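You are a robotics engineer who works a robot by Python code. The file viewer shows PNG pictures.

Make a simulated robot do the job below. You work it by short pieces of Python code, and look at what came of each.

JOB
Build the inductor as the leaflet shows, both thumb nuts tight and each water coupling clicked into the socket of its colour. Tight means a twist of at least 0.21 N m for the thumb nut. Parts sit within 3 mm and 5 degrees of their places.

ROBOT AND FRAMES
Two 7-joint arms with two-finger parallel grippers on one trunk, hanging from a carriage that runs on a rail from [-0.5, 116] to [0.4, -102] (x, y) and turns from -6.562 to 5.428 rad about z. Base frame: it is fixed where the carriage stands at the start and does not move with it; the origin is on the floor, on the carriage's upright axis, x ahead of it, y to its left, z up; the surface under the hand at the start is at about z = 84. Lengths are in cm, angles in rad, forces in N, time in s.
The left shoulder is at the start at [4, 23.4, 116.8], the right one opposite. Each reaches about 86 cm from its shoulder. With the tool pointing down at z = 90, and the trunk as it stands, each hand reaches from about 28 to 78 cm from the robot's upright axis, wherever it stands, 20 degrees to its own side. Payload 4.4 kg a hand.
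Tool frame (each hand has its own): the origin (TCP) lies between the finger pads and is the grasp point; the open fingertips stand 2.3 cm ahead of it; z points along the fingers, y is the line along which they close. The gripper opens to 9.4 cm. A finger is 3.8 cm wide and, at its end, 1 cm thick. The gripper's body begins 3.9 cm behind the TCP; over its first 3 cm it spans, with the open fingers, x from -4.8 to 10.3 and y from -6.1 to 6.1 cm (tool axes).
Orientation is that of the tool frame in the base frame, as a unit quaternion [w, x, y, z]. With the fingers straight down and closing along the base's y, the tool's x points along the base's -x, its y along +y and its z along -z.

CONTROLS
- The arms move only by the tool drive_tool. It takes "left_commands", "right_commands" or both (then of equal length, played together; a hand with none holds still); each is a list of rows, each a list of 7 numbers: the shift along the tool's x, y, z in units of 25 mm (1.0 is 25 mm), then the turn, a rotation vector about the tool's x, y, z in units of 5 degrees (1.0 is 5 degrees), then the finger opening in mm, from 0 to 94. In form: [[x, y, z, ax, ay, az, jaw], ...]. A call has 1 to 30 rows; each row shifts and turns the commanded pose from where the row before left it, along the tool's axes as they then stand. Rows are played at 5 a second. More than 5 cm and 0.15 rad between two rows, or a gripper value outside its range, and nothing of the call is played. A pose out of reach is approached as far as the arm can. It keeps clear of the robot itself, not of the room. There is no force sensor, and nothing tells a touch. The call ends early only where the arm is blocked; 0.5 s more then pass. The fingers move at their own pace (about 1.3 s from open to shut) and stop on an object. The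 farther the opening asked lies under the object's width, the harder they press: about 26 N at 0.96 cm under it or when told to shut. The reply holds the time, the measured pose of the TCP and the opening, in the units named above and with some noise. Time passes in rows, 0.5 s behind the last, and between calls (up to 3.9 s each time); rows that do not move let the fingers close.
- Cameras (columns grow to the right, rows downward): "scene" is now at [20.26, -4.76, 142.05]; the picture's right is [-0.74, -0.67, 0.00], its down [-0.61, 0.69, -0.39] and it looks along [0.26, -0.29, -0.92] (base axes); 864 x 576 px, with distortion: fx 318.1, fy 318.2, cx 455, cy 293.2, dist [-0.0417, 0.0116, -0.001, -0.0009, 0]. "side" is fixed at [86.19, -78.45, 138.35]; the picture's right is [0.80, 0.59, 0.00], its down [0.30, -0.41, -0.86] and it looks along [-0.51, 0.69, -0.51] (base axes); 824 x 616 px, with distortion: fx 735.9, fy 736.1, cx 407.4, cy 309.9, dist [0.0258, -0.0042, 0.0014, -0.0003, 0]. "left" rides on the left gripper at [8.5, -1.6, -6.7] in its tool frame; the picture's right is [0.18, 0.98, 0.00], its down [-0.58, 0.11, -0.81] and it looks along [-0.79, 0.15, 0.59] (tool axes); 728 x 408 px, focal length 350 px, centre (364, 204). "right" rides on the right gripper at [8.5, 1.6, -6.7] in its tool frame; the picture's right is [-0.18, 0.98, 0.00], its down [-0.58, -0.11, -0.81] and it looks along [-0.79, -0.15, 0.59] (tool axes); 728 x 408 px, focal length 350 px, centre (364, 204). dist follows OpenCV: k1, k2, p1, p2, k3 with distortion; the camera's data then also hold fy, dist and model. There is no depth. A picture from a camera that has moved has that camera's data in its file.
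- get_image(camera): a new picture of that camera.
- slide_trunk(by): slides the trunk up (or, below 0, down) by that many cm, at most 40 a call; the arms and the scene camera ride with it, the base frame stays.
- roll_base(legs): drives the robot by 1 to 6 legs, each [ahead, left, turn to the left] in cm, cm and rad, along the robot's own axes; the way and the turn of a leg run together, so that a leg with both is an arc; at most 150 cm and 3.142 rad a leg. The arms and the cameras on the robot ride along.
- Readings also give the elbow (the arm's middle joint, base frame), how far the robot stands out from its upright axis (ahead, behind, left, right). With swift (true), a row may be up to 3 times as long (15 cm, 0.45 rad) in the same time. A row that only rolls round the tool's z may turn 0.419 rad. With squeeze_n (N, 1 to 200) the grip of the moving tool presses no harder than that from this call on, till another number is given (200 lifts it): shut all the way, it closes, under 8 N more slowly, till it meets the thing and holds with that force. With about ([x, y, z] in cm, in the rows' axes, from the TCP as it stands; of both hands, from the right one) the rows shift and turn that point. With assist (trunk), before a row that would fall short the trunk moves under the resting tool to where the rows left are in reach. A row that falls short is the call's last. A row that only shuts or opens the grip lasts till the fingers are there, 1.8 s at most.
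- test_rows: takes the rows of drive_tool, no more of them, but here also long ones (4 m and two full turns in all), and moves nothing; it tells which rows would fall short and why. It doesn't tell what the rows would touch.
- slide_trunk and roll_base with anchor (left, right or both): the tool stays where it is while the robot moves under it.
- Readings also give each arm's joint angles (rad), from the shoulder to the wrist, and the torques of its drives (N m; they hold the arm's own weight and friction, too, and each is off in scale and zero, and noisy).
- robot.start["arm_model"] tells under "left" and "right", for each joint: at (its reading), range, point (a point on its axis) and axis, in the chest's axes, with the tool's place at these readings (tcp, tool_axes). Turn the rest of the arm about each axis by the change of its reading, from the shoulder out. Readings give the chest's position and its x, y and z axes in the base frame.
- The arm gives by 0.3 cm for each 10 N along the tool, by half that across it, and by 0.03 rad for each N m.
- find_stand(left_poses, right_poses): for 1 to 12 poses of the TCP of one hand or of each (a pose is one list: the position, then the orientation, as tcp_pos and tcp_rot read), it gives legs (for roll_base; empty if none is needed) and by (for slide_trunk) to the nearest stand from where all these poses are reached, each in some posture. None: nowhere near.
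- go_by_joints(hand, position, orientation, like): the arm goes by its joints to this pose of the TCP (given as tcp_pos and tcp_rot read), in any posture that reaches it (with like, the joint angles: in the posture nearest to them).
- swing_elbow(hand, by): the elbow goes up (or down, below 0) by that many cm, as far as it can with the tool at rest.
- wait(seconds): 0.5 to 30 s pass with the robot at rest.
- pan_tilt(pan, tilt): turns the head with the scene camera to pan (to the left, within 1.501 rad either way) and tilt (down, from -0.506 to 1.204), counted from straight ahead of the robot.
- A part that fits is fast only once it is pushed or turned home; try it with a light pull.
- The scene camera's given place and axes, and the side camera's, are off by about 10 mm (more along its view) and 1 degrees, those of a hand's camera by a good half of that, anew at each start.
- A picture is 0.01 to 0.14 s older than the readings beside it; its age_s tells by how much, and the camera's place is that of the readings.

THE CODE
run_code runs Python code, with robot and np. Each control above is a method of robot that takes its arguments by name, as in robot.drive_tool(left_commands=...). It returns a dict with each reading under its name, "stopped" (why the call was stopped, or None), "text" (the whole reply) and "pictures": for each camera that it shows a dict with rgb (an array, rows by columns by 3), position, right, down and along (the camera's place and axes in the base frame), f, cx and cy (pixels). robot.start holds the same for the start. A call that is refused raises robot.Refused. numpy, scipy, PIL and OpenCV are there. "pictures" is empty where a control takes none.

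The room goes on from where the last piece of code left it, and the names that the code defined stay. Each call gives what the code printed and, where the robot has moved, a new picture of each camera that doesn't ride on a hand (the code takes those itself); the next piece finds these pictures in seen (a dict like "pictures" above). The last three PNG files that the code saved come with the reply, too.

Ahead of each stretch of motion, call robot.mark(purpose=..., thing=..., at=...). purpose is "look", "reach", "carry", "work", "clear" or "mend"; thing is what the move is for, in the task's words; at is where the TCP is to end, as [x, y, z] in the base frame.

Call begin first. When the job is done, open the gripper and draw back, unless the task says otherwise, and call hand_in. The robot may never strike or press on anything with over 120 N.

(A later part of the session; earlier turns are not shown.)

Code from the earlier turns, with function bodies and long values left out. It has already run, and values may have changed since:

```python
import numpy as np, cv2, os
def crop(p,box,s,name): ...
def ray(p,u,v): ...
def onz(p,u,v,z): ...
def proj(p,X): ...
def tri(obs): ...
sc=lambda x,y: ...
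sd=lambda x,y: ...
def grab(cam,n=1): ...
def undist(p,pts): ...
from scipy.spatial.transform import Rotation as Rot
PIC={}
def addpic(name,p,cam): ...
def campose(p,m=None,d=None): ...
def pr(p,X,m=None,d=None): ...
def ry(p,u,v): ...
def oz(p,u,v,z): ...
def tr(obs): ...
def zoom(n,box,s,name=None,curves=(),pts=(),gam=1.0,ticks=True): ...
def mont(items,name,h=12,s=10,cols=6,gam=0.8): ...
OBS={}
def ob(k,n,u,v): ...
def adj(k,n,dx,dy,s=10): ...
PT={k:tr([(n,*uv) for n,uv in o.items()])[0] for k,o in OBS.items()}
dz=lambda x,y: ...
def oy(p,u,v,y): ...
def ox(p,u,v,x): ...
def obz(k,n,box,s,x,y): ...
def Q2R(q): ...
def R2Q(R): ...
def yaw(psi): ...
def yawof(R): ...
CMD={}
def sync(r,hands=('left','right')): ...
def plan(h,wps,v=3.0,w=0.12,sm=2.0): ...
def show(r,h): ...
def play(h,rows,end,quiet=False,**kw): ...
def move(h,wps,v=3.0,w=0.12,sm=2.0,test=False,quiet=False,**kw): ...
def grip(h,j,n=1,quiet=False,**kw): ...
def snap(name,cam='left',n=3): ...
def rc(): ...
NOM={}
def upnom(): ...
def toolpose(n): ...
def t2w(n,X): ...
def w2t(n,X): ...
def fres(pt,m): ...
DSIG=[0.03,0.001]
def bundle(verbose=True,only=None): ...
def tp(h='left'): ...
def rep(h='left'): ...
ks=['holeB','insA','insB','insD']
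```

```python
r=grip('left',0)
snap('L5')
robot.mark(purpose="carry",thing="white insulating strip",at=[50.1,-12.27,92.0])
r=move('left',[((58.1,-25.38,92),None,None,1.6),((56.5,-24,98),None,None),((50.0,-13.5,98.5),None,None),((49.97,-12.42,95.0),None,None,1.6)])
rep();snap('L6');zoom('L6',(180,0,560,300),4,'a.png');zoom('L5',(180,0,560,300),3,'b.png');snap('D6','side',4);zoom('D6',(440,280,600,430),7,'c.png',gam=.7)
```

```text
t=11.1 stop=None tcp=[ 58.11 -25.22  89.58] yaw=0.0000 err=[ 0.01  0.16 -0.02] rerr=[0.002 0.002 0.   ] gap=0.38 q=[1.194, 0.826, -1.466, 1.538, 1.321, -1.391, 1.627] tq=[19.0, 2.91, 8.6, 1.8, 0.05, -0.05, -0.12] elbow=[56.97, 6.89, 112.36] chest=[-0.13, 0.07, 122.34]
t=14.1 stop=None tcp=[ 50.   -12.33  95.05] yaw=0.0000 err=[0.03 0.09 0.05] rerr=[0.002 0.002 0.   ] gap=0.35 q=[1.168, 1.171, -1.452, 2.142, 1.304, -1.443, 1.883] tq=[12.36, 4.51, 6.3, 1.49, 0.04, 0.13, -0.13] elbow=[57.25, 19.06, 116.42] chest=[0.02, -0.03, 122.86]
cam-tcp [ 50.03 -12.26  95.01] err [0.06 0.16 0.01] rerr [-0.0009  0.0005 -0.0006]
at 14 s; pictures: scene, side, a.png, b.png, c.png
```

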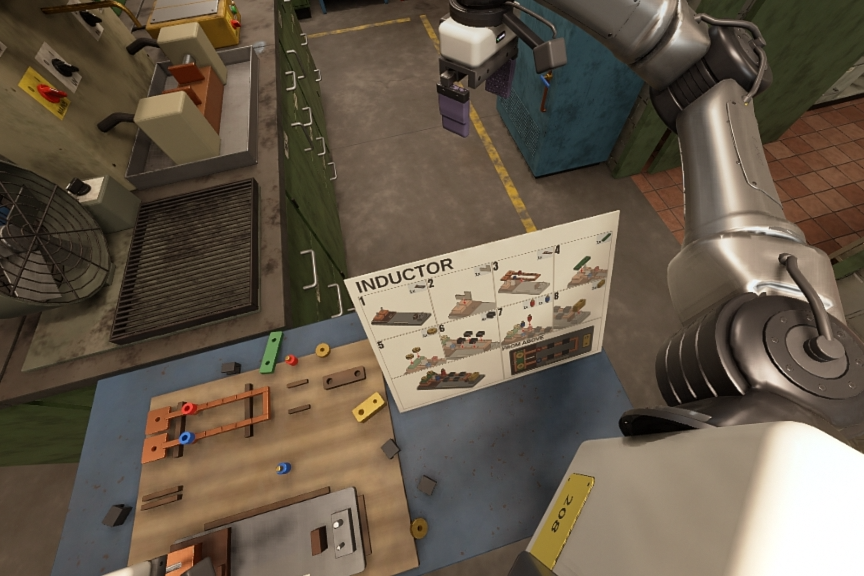

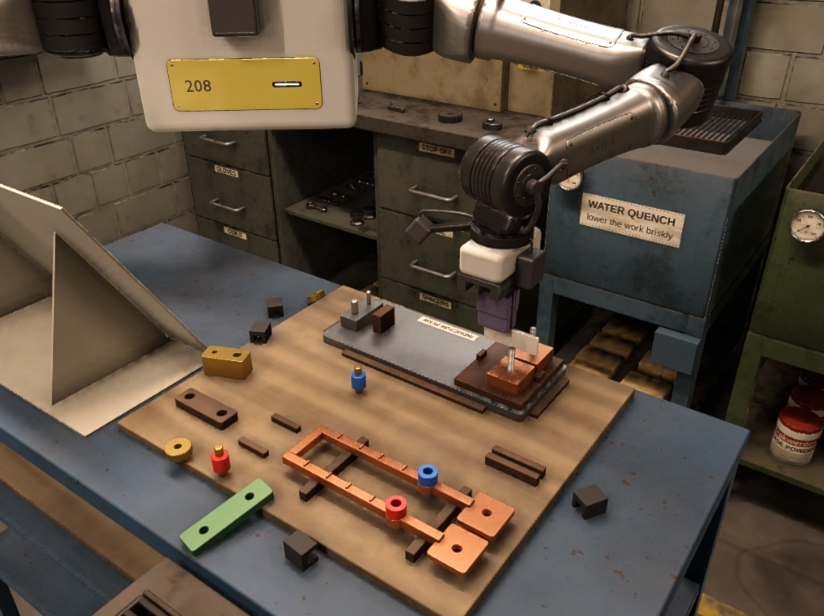

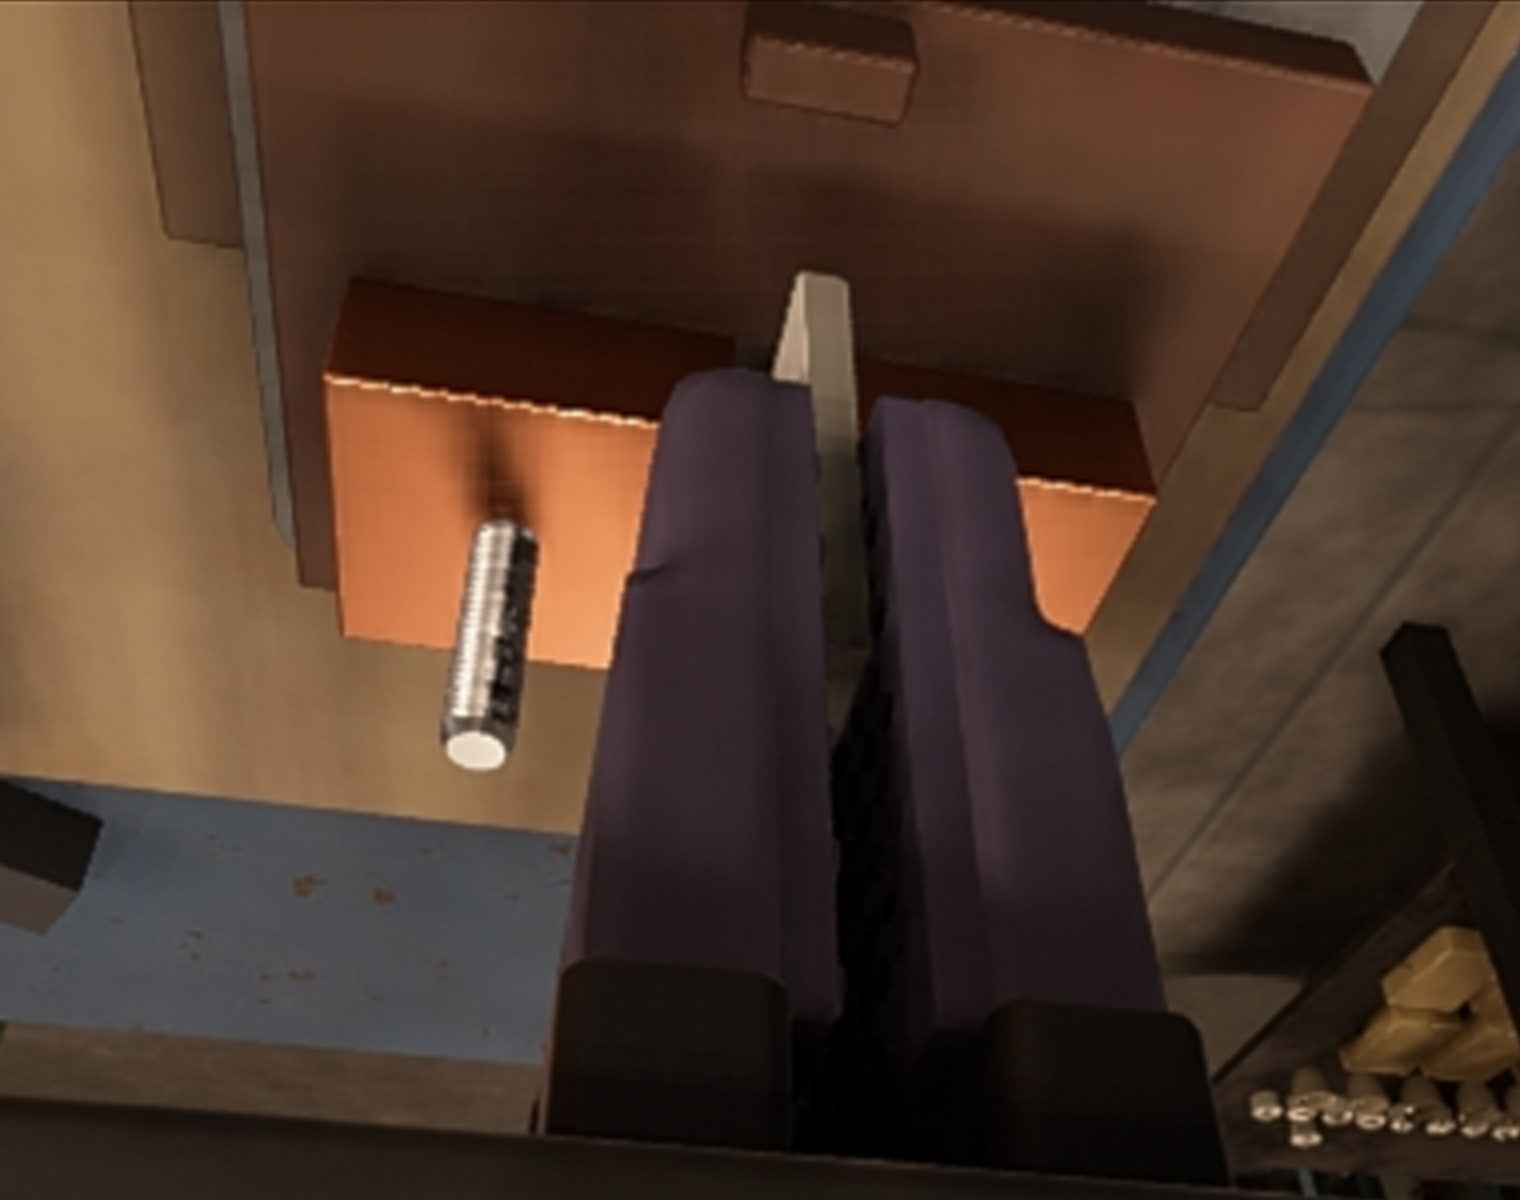

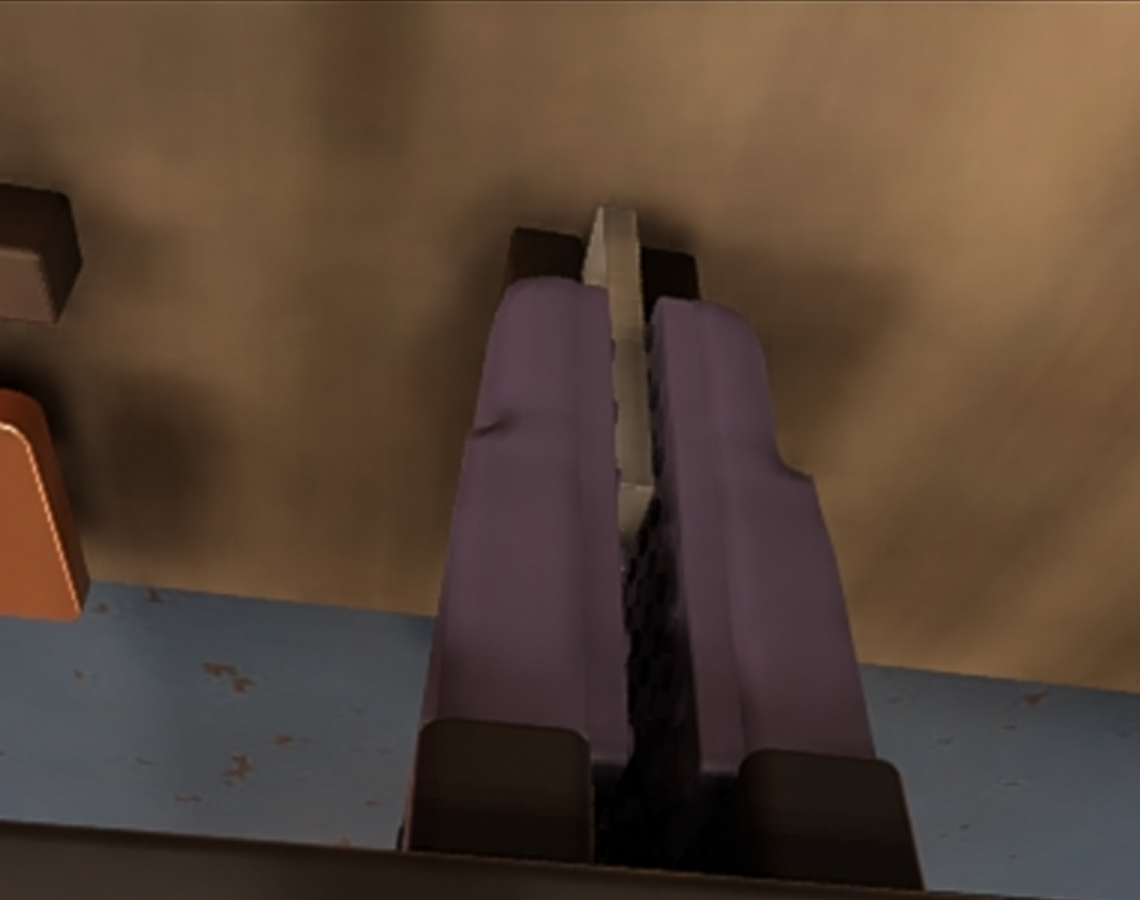

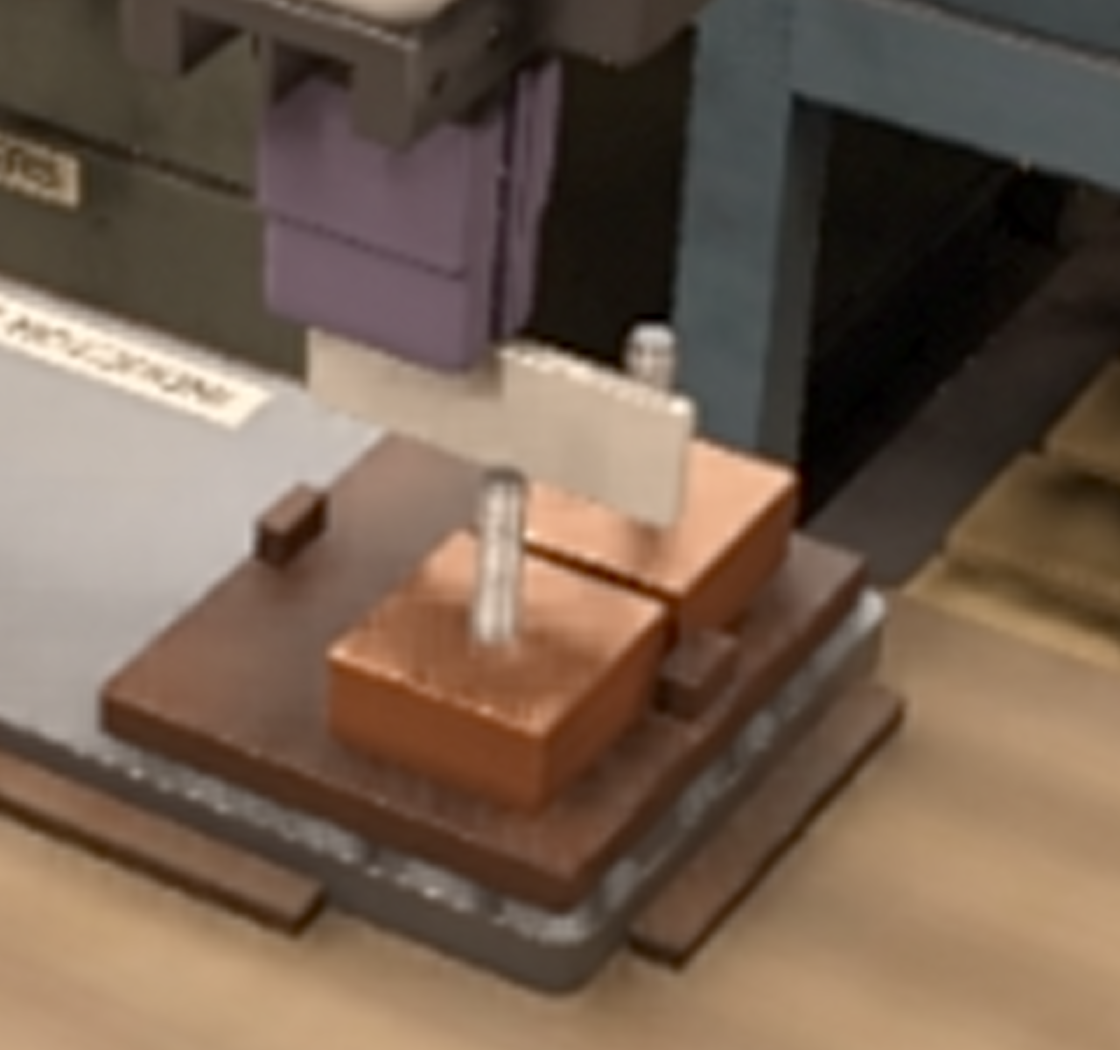

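```python
for k,q in {'b1mm':(325,374),'b1pm':(342,637),'b2mp':(1156,497),'b1mm0':(353,278),'stud1':(476,750),'stopA':(747,97),'stopB':(901,124)}.items():obz(k,'L6',(180,0),4,*q)
for k,q in {'b1mm':(384,521),'b1pm':(752,662),'b1pp':(972,437),'b2pm':(988,420),'b2pp':(1192,212),'b2mp':(840,87),'b1mp':(613,306),'b1mm0':(386,665),'stopA':(305,318),'stopB':(382,252)}.items():obz(k,'D',(455,330),12,*q)
for k,q in {'b1mm':(1115,32),'b1pm':(1071,156),'b1mp':(1277,30),'b2mp':(1452,27),'b1mm0':(1105,4)}.items():obz(k,'L3',(0,0),2,*q)
mont([(k,n,*OBS[k][n]) for n in('L6','L3','D') for k in('b1mm','b1pm','b1mp','b2mp','b1mm0','stopA','stopB') if n in OBS[k]],'a.png',h=10,s=10,gam=0.6)
```

```text
at 14 s; pictures: a.png
```

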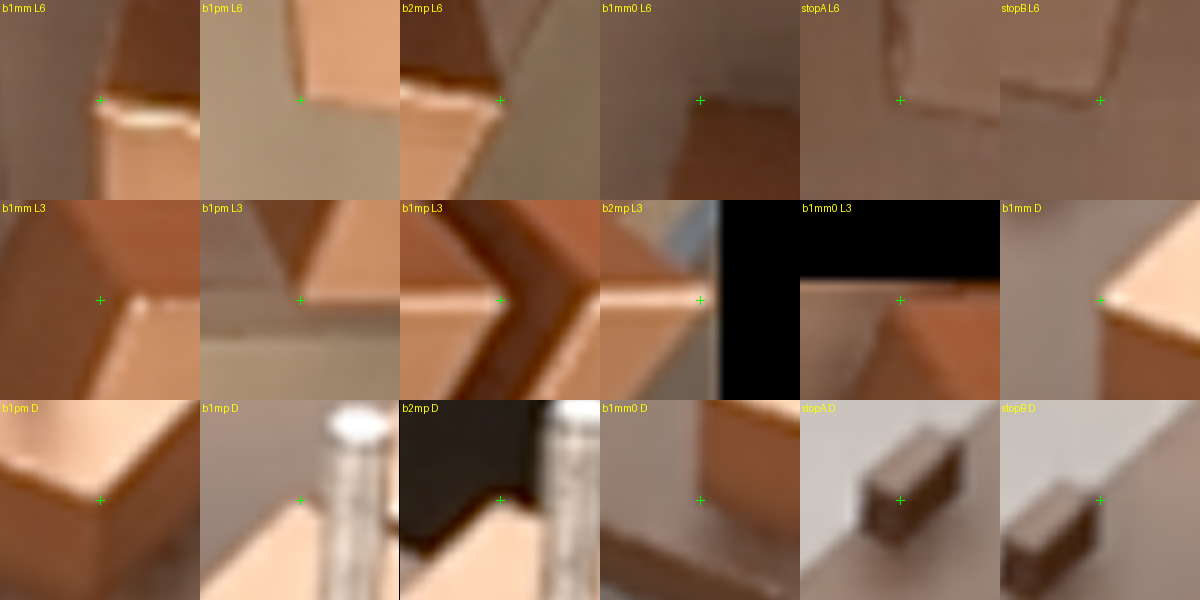

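```python
for k,n,dx,dy in[('b1mm','L6',-5,3),('b1pm','L6',0,2),('b2mp','L6',3,3),('b1mm0','L6',-5,0),('stopA','L6',-5,2),('b1mm','L3',31,2),('b1pm','L3',-3,3),('b1mp','L3',12,0),('b2mp','L3',18,-3),('b1mm0','L3',-7,2),('b1mm','D',-3,1),('b1pm','D',0,3),('stopA','D',-3,-5),('stopB','D',-2,-3),('b2mp','D',0,-3)]:adj(k,n,dx,dy)
PIC['L6']['sig']=0.45
bundle(only=['b1mm','b1pm','b1mp','b2mp','b1mm0','stopA','stopB','stud1','stud2'])
zb=PT['b1mm'][2]
for k in('b1pp','b2pm','b2pp'):print(k,oz('D',*OBS[k]['D'],zb).round(2))
print('inner bottom',oz('L6',180+736/4,340/4,PT['b1mm0'][2]).round(2), 'b2 bottom',oz('L6',180+1133/4,401/4,PT['b1mm0'][2]).round(2))
It={k:w2t('L4',PT[k]) for k in('insA','insB','insD')}
for k in It:print(k,t2w('L6',It[k]).round(2))
R,t=toolpose('L6');print(t)
print('bottom near corner',ox('L6',180+825/4,272/4,t2w('L6',It['insA'])[0]).round(2))
for q in((693,405),(680,520)):print(oy('D',440+q[0]/7,280+q[1]/7,t[1]).round(2))
for q in((950,560),(1002,578),(1085,497),(1038,480)):print('far stop',oz('D',455+q[0]/12,330+q[1]/12,PT['stopA'][2]).round(2))
for n in('L1','L2','L3','L4','L6'):
    R,t=toolpose(n);p=PIC[n];print(n,(p['R0']@p['d'][:3]).round(3),(p['R0']@p['d'][3:]).round(4),(p['tcp']-t).round(3),(p['tR']*Rot.from_matrix(R).inv()).as_rotvec().round(4))
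```

```text
b1mm [ 51.74 -16.85  89.01] [0.05 0.04 0.07] {'L6': 0.3, 'D': 0.4, 'L3': 0.0}
b1pm [ 55.72 -16.8   89.03] [0.05 0.04 0.07] {'L6': 0.4, 'D': 0.4, 'L3': 0.2}
b1mp [ 51.73 -12.45  89.05] [0.05 0.05 0.08] {'D': 0.3, 'L3': 0.1}
b2mp [51.67 -7.64 89.08] [0.06 0.06 0.08] {'L6': 0.9, 'D': 0.8, 'L3': 0.2}
b1mm0 [ 51.75 -16.82  87.29] [0.05 0.04 0.07] {'L6': 0.6, 'D': 0.6, 'L3': 0.2}
stopA [ 48.56 -12.99  88.08] [0.05 0.04 0.09] {'L6': 0.2, 'D': 0.4}
stopB [ 48.56 -11.47  88.02] [0.05 0.04 0.09] {'L6': 0.2, 'D': 0.2}
stud1 [ 53.67 -14.85  92.2 ] [0.05 0.03 0.06] {'S1': 0.4, 'D': 0.1, 'S2': 0.3, 'L1': 0.2, 'R1': 0.0, 'L3': 0.2, 'L6': 0.3}
stud2 [53.63 -9.65 92.2 ] [0.05 0.04 0.07] {'S1': 0.4, 'D': 0.0, 'L1': 0.9, 'L3': 0.7}
scene [ 0.6101  0.6633  0.052  -0.0068 -0.0272  0.0043] [0.1292 0.1277 0.1073 0.0019 0.0021 0.0016]
side [-4.251e-01 -4.363e-01  2.578e-01 -2.000e-04  2.500e-03  9.300e-03] [0.1679 0.2014 0.1394 0.0026 0.0019 0.0024]
left [-0.3647 -0.1985  0.6067 -0.0053 -0.003  -0.0043] [0.0173 0.0414 0.0425 0.002  0.0015 0.0011]
right [-0.2161  0.0841  0.5028 -0.0009  0.002  -0.0027] [0.2007 0.1991 0.1493 0.0045 0.0046 0.0033]
{'fing': array([ 1.8715313 ,  2.29571148, -2.84002901,  0.10326356])}
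cost 56.25401285279565 162
b1pp [ 55.67 -12.3   89.01]
b2pm [ 55.66 -11.95  89.01]
b2pp [55.62 -7.45 89.01]
inner bottom [ 51.72 -12.48  87.29] b2 bottom [51.66 -7.63 87.29]
insA [ 48.6  -12.31  94.89]
insB [ 51.29 -12.27  94.93]
insD [ 55.63 -12.28  92.92]
[ 50.06455231 -12.28720088  95.04855553]
bottom near corner [ 48.6  -12.29  90.65]
[ 55.68 -12.29  92.98]
[ 55.65 -12.29  90.7 ]
far stop [ 55.9  -13.06  88.08]
far stop [ 56.45 -13.03  88.08]
far stop [ 56.49 -11.34  88.08]
far stop [ 55.98 -11.35  88.08]
L1 [-0.006  0.025 -0.009] [-0.0004  0.      0.0012] [-0.022  0.02  -0.027] [0.0006 0.0019 0.0001]
L2 [ 0.     0.006 -0.001] [-0.     -0.      0.0002] [-0.013 -0.064  0.014] [-0.0017  0.0009 -0.0006]
L3 [0.004 0.031 0.028] [ 0.0006  0.0006 -0.0006] [0.006 0.034 0.002] [ 0.0007 -0.0019 -0.0002]
L4 [-0.024 -0.032 -0.06 ] [-0.0002 -0.     -0.    ] [-0.099  0.014 -0.047] [0.0018 0.0014 0.0004]
L6 [ 0.028 -0.026  0.039] [ 0.0005 -0.0003 -0.0005] [-0.065 -0.043  0.001] [0.0024 0.0018 0.001 ]
at 14 s; pictures: none, as the robot has not moved
```

```python
c0=CMD['left'][0].copy()
r=move('left',[(c0+[0.09,0.05,-1.0],yaw(0.003),None,1.0),(c0+[0.09,0.05,-2.0],None,None,0.6)],sm=1)
rep();snap('L7');zoom('L7',(280,30,480,180),6,'a.png',gam=.6);snap('D7','side',4);zoom('D7',(460,310,570,410),10,'b.png',gam=.7)
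```

```text
t=15.2 stop=None tcp=[ 50.04 -12.28  93.03] yaw=-0.0020 err=[-0.02  0.09  0.03] rerr=[ 0.     0.    -0.005] gap=0.35 q=[1.131, 1.164, -1.468, 2.121, 1.264, -1.405, 1.878] tq=[12.78, 4.67, 6.85, 1.75, 0.15, -0.35, 0.01] elbow=[56.73, 19.25, 115.61] chest=[0.02, -0.03, 122.86]
cam-tcp [ 50.05 -12.21  93.08] err [-0.01  0.16  0.08] rerr [-0.      0.0006 -0.0044]
at 15 s; pictures: scene, side, a.png, b.png
```

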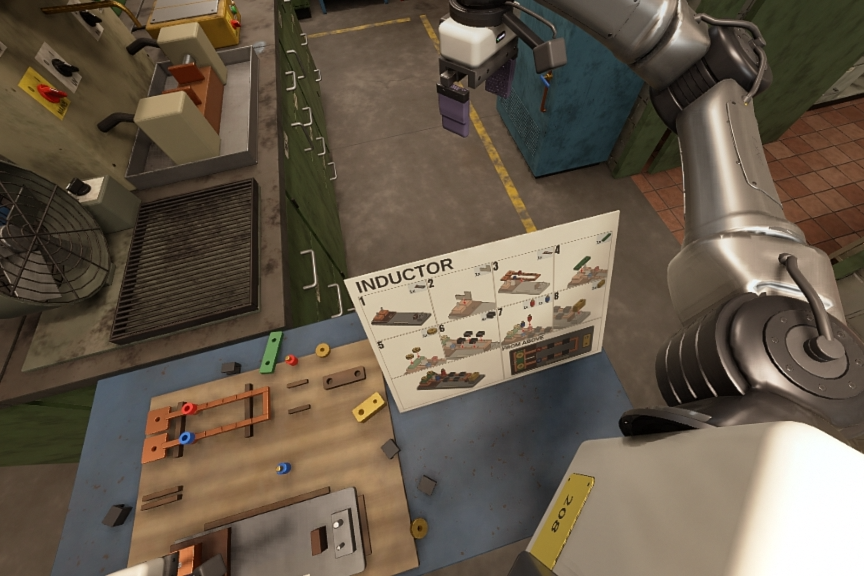

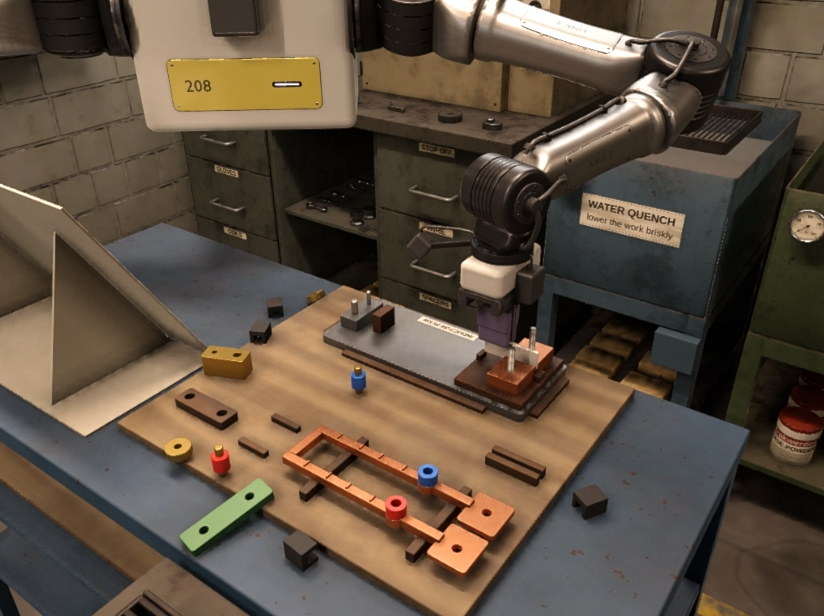

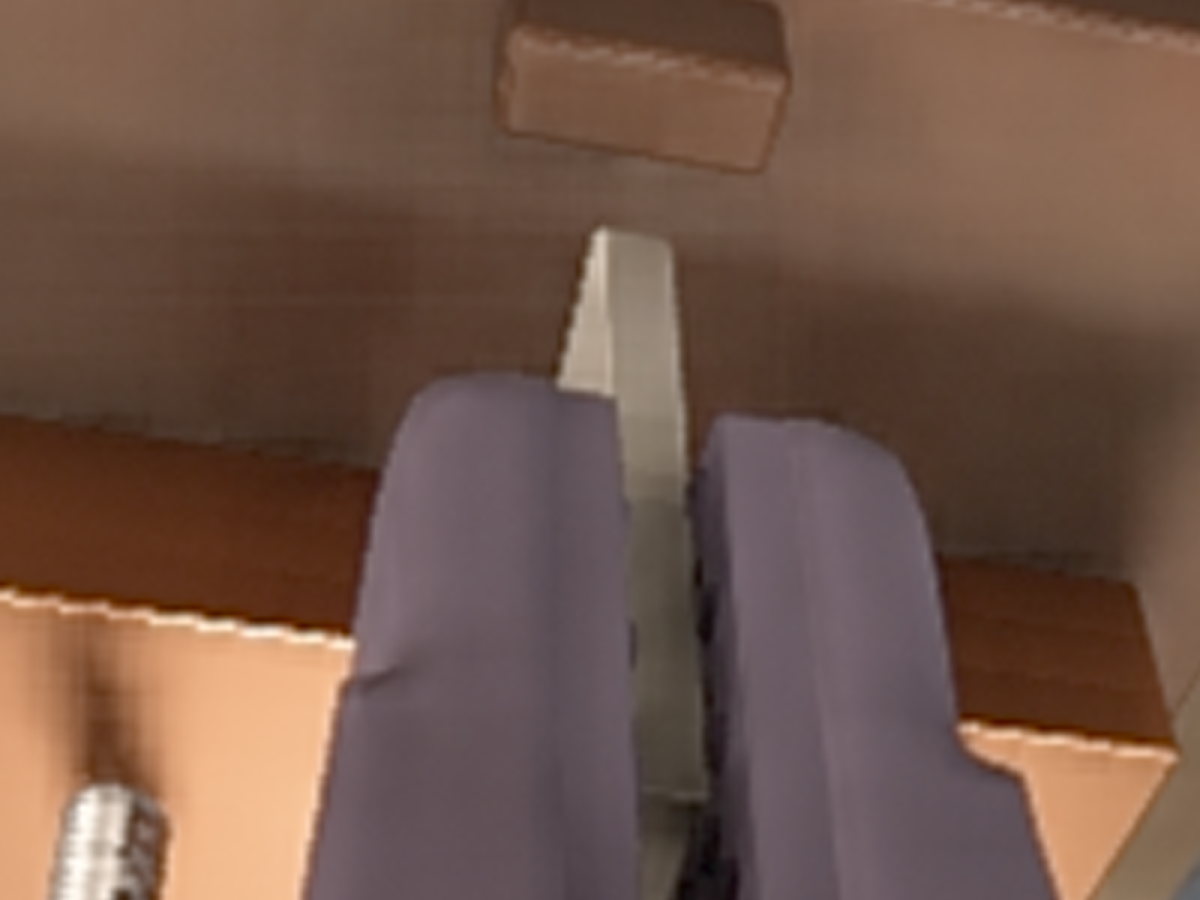

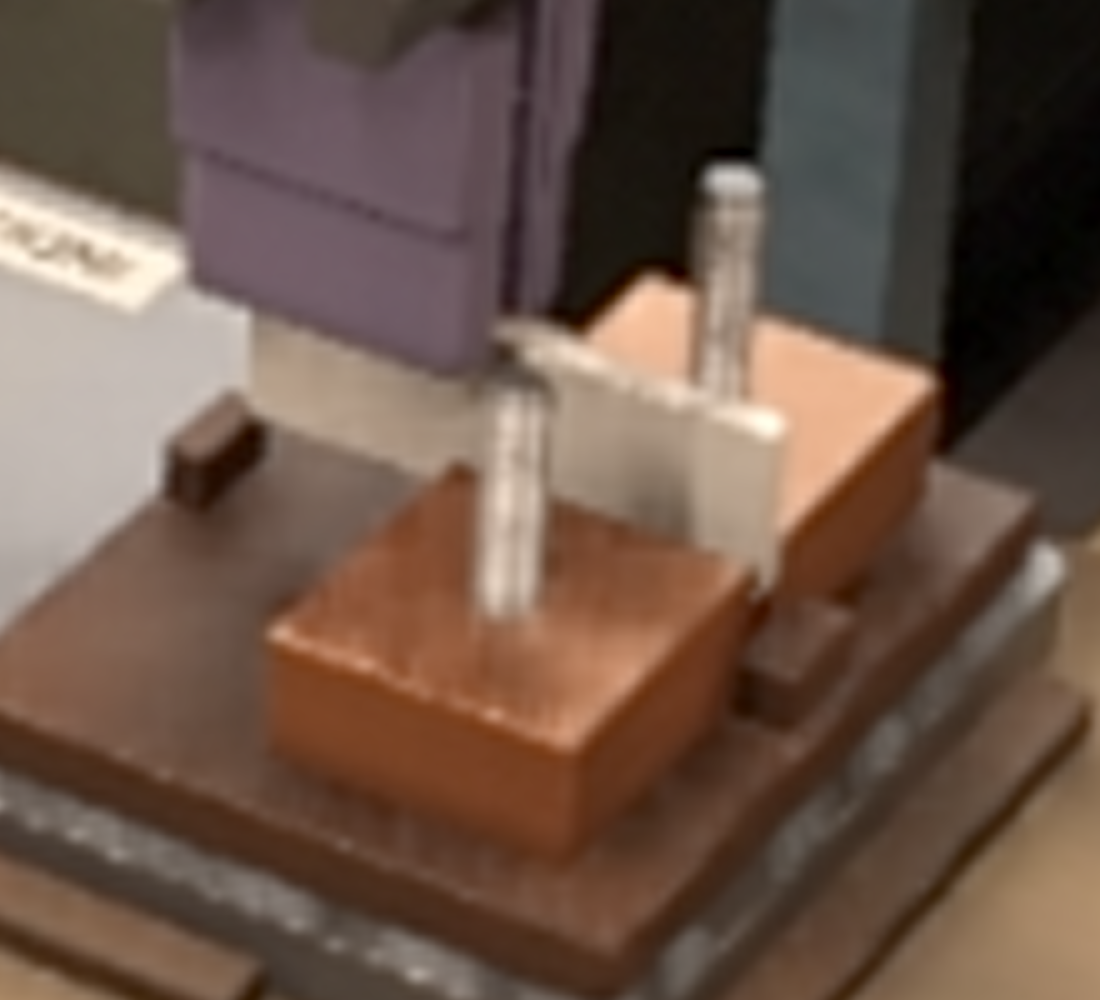

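```python
c0=CMD['left'][0].copy()
r=move('left',[(c0+[0.08,0,-0.4],None,None,0.6),(c0+[0.08,0,-1.36],None,None,0.6)],sm=1)
rep();snap('L8');zoom('L8',(280,30,480,180),6,'a.png',gam=.6);snap('D8','side',4);zoom('D8',(460,310,570,410),10,'b.png',gam=.7)
```

```text
t=16.3 stop=None tcp=[ 50.22 -12.37  91.79] yaw=-0.0000 err=[0.08 0.   0.15] rerr=[ 0.002  0.    -0.003] gap=0.35 q=[1.108, 1.154, -1.477, 2.103, 1.243, -1.386, 1.876] tq=[11.35, 4.72, 6.31, 1.11, 0.04, 0.15, -0.08] elbow=[57.26, 19.11, 115.07] chest=[0.03, -0.02, 122.87]
cam-tcp [ 50.13 -12.35  91.82] err [-0.01  0.02  0.18] rerr [ 0.0017  0.0005 -0.003 ]
at 16 s; pictures: scene, side, a.png, b.png
```

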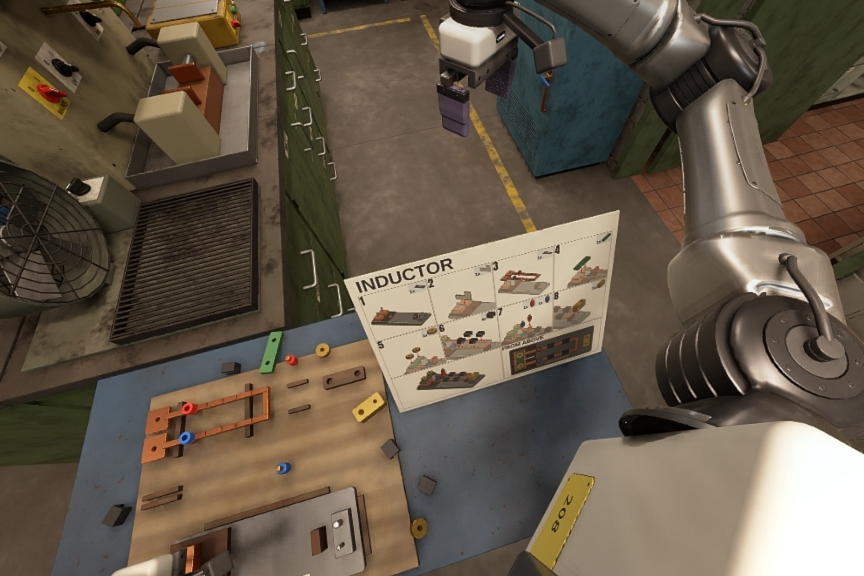

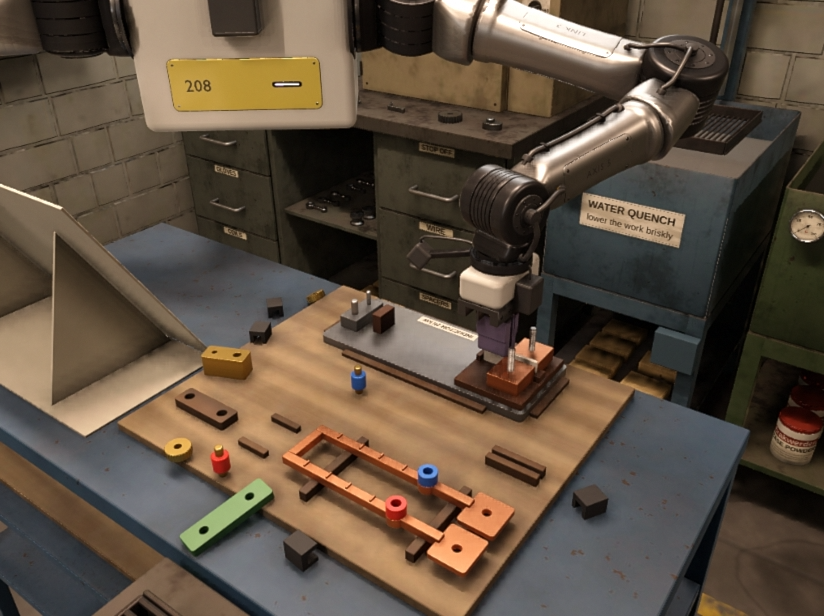

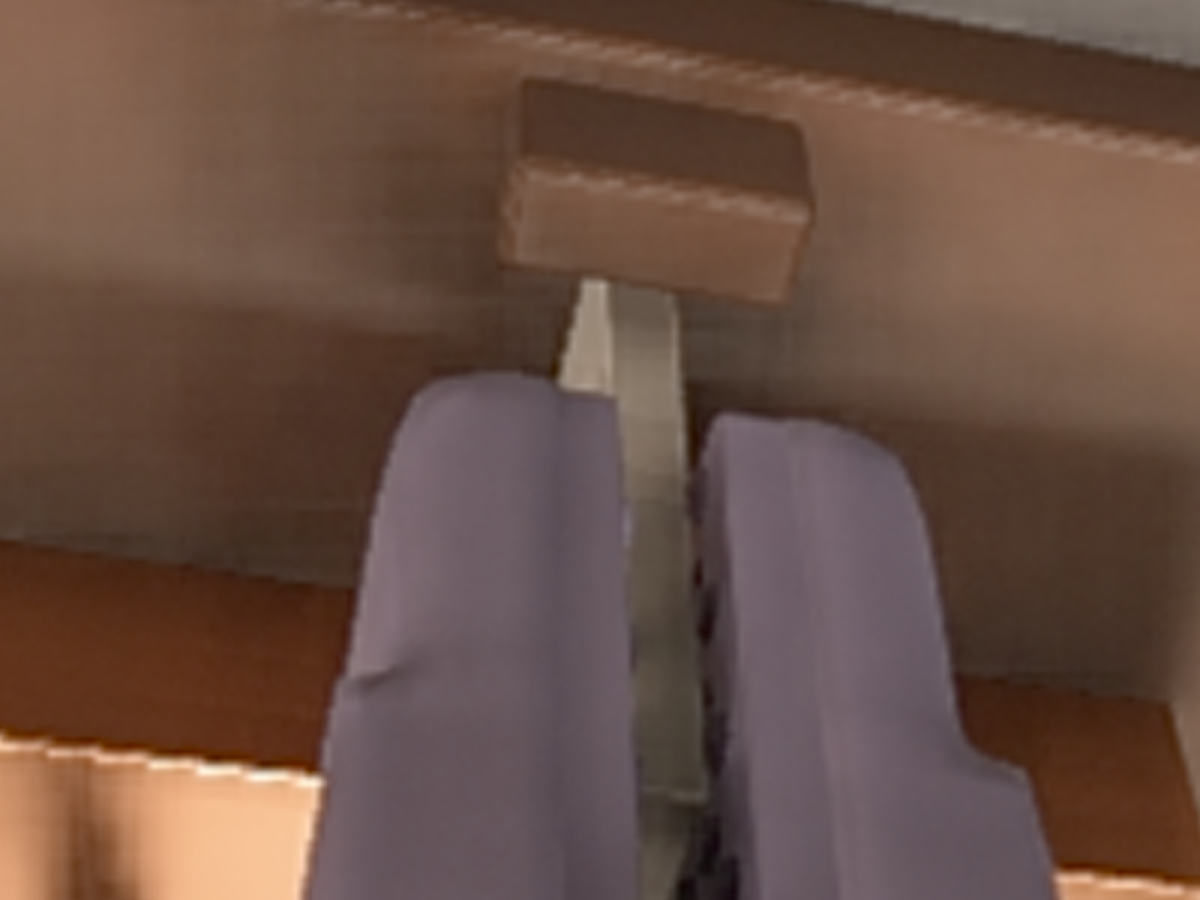

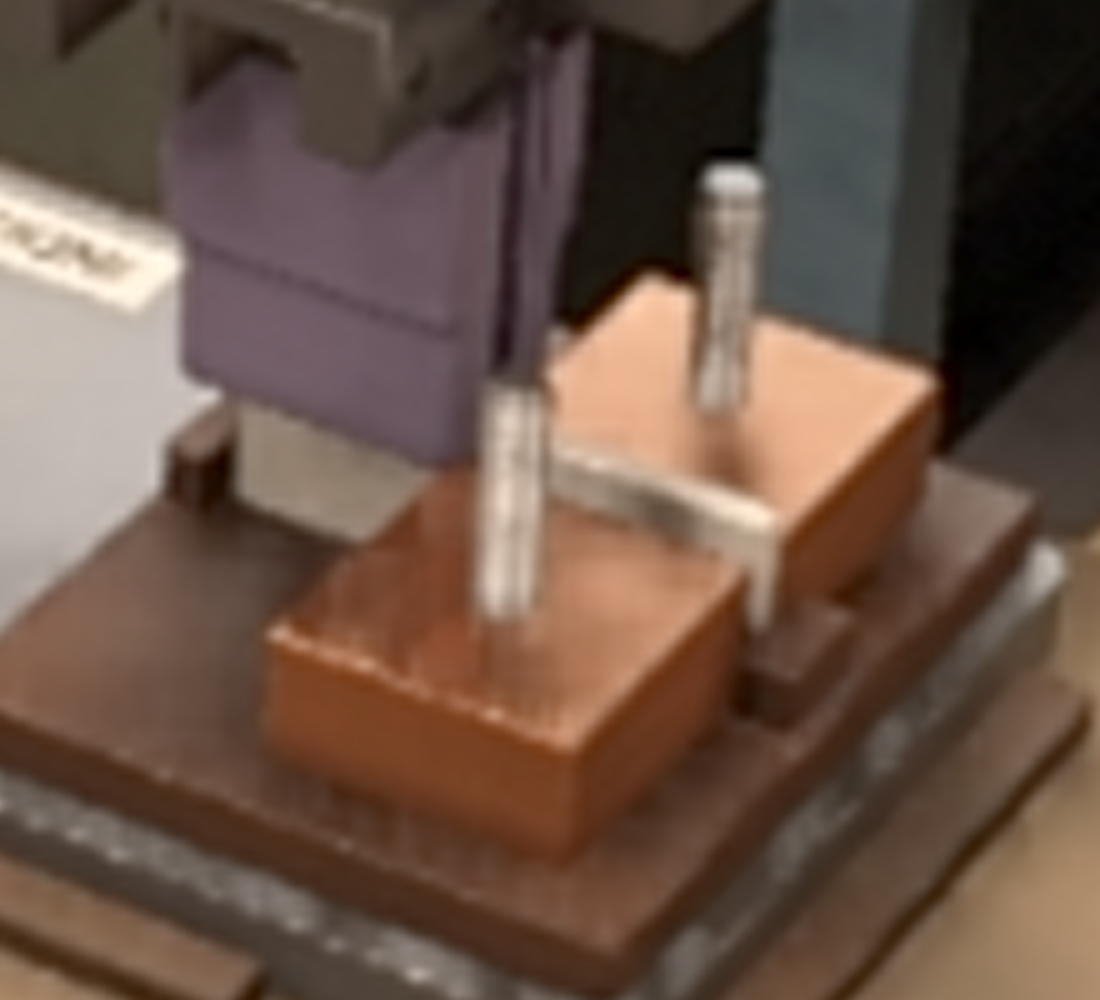

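```python
def circ(c,r,n=40,R=None):
    a=np.linspace(0,2*np.pi,n+1);X=np.stack([r*np.cos(a),r*np.sin(a),0*a],1)
    if R is not None:X=R.apply(X)
    return X+np.array(c)
def rect(x0,x1,y0,y1,z):return np.array([[x0,y0,z],[x1,y0,z],[x1,y1,z],[x0,y1,z],[x0,y0,z]],float)
def box(x0,x1,y0,y1,z0,z1):return [rect(x0,x1,y0,y1,z0),rect(x0,x1,y0,y1,z1)]+[np.array([[x,y,z0],[x,y,z1]]) for x in(x0,x1) for y in(y0,y1)]
def xf(cs,t,R=None):return [(c if R is None else R.apply(c))+np.array(t) for c in cs]
print({k:PT[k].round(2) for k in('holeR','holeB','redsock','bluesock')})
hc=(PT['holeR']+PT['holeB'])/2
def coilm(L=20.6,w=.4,zt=.4,rs=.95,rh=.4,ri=.48):
    cs=[]
    for s in(-1,1):
        y=2.6*s
        cs+=[circ((0,y,0),rh),circ((-6.73,y,1.6),rs),circ((-6.73,y,1.6),ri),rect(-L,-1.5,y-w,y+w,zt),rect(-2,2,s*.25,s*4.6,0)]
    cs+=[rect(-L,-L+.8,-3,3,zt),np.array([[-L,-3,-.4],[-2,-3,-.4]]),np.array([[-2,-4.6,-.4],[2,-4.6,-.4]])]
    return cs
cm=xf(coilm(),hc)
zoom('D',(275,415,525,585),6,'a.png',curves=cm);zoom('L3',(160,0,320,160),7,'b.png',curves=cm);zoom('L2',(410,0,570,180),6,'c.png',curves=cm)
```

```text
{'holeR': array([ 61.83, -38.87,  86.92]), 'holeB': array([ 61.8 , -33.68,  86.92]), 'redsock': array([ 55.1 , -38.9 ,  88.52]), 'bluesock': array([ 55.08, -33.68,  88.52])}
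at 16 s; pictures: a.png, b.png, c.png
```

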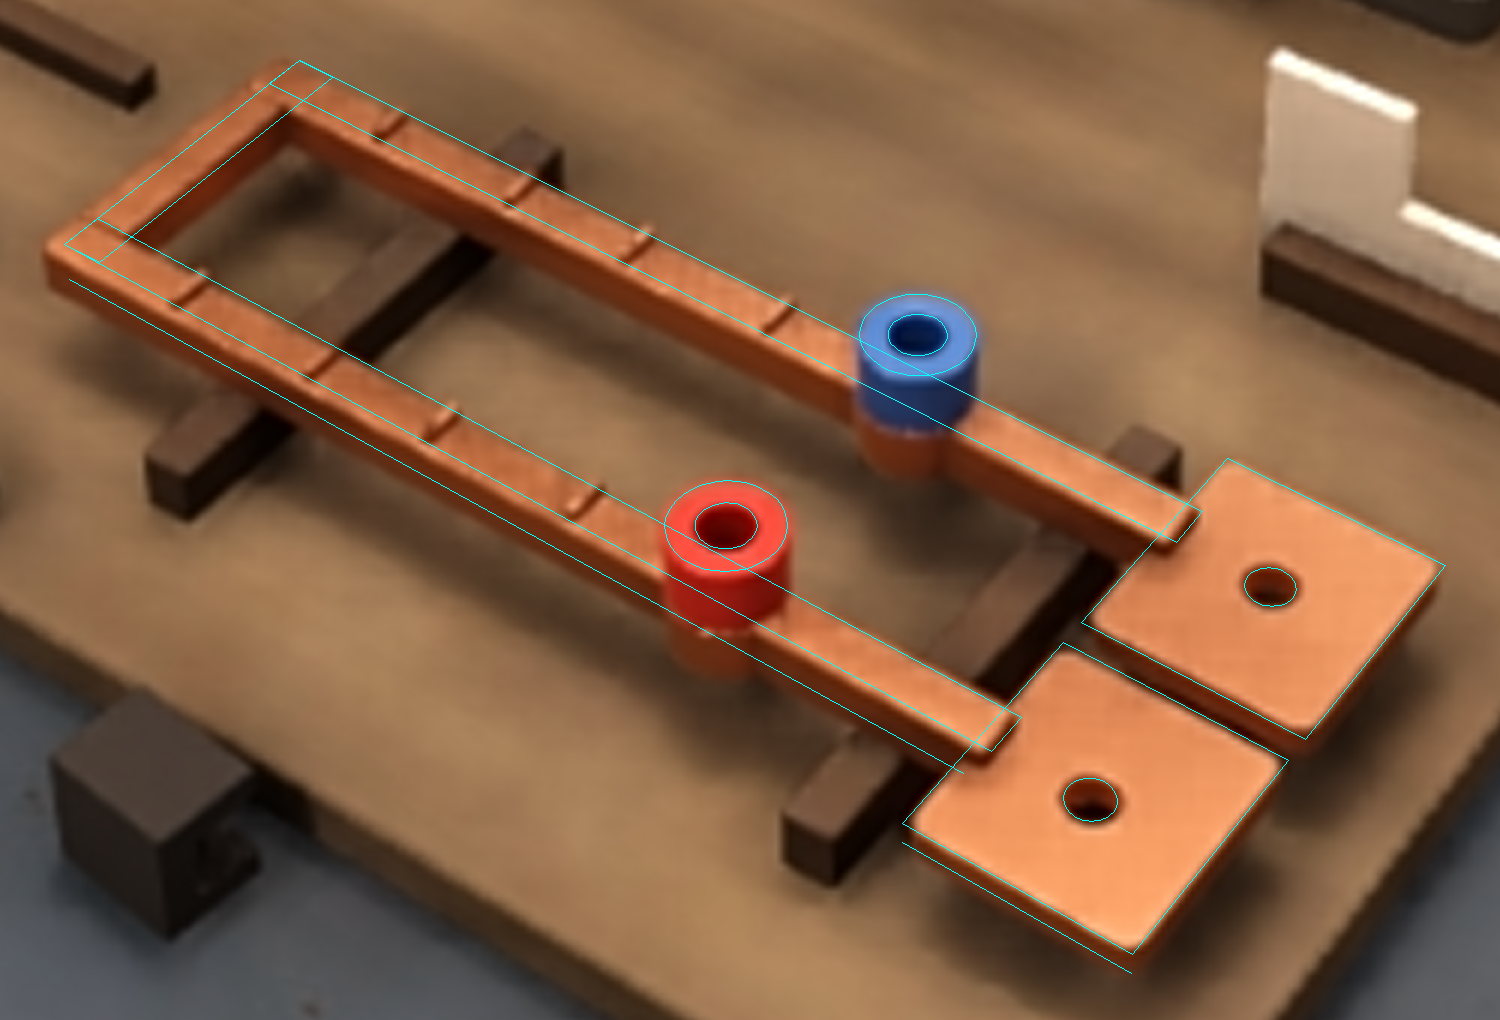

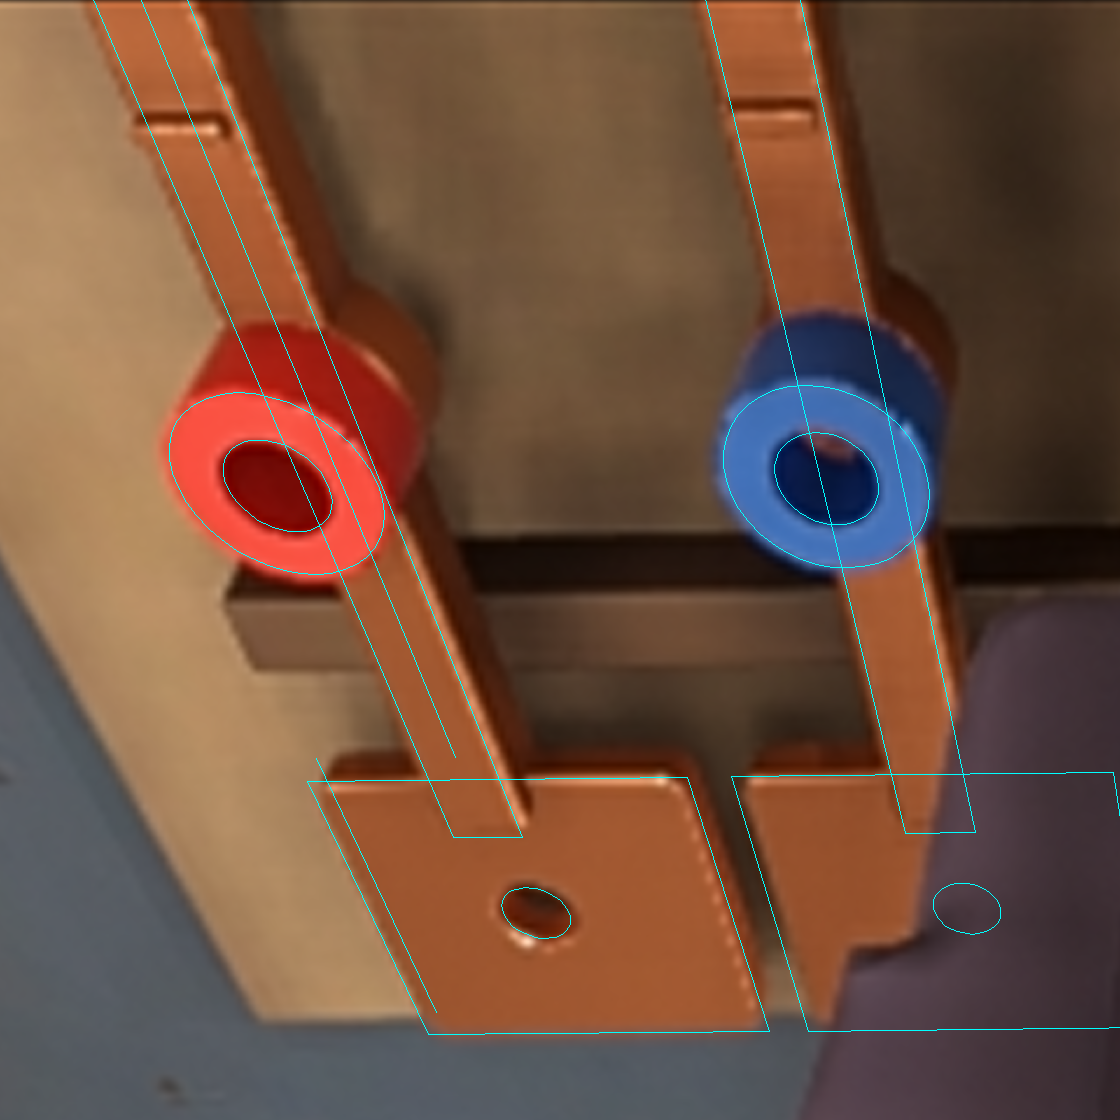

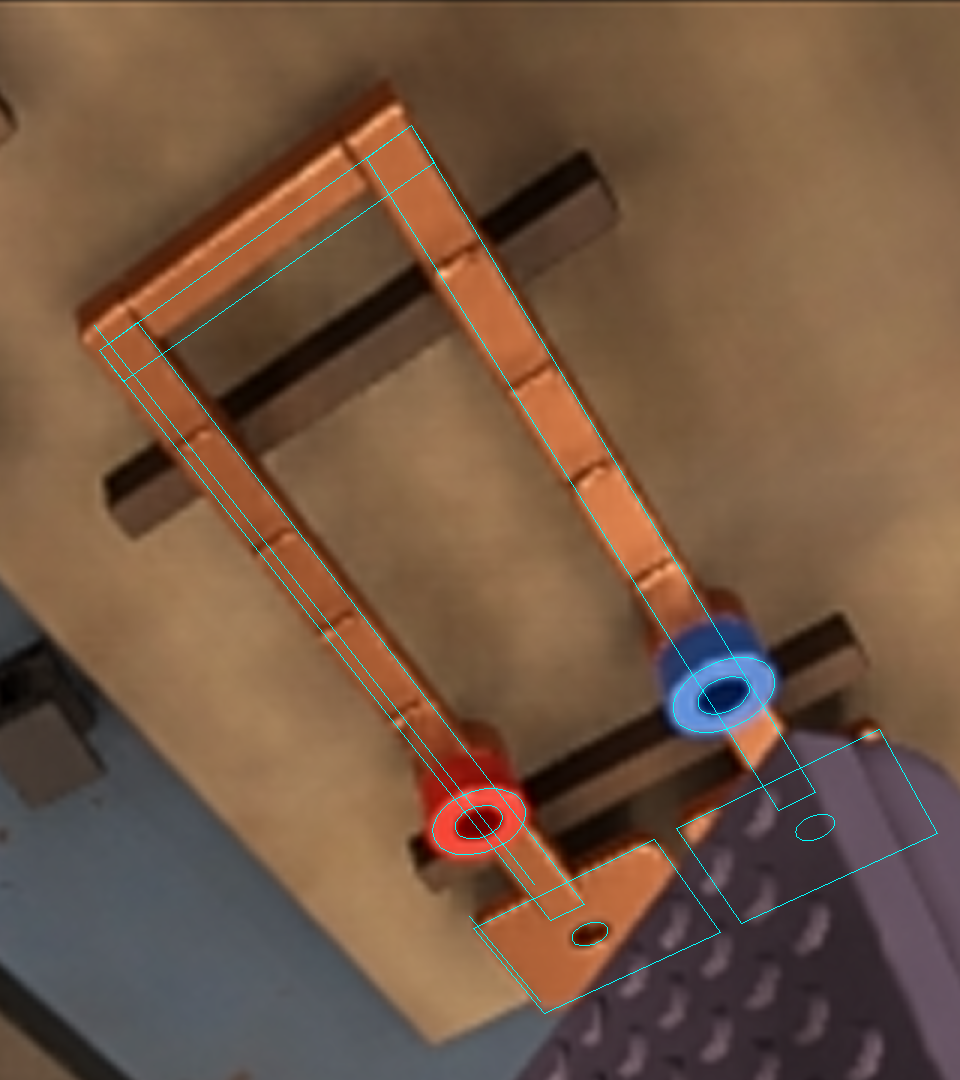

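```python
robot.mark(purpose="clear",thing="white insulating strip",at=[50.1,-12.3,96])
r=grip('left',20)
c0=CMD['left'][0].copy()
robot.mark(purpose="reach",thing="coil",at=[51.85,-36.32,88.1])
r=move('left',[(c0+[0,0,4.6],None,None,1.8),((50.6,-18,97.5),None,78),((51.75,-35,96),yaw(0.004),None),((51.77,-36.44,92),None,None,2.2),((51.77,-36.44,88.05),None,None,1.6)])
rep();snap('L9');zoom('L9',(0,0,728,408),2,'a.png',curves=cm);snap('D9','side',4);zoom('D9',(460,310,570,410),8,'b.png',gam=.7)
```

```text
t=17.3 stop=None tcp=[ 50.22 -12.32  91.78] yaw=0.0040 err=[0.08 0.05 0.14] rerr=[ 0.002 -0.002  0.001] gap=2.03 q=[1.107, 1.152, -1.477, 2.103, 1.241, -1.386, 1.881] tq=[12.84, 5.03, 7.28, 2.21, 0.1, -0.09, 0.01] elbow=[57.26, 19.11, 115.07] chest=[0.02, -0.02, 122.86]
t=21.2 stop=None tcp=[ 51.81 -36.46  87.97] yaw=0.0040 err=[ 0.04 -0.02 -0.08] rerr=[ 0.    -0.002 -0.   ] gap=7.81 q=[1.21, 0.51, -1.484, 1.295, 1.29, -1.4, 1.707] tq=[21.83, 1.31, 8.32, 2.19, 0.1, -0.03, -0.13] elbow=[52.88, -4.46, 110.7] chest=[-0.07, -0.05, 122.44]
cam-tcp [ 51.66 -36.23  87.98] err [-0.11  0.21 -0.07] rerr [-0.0003 -0.0005  0.001 ]
at 21 s; pictures: scene, side, a.png, b.png
```

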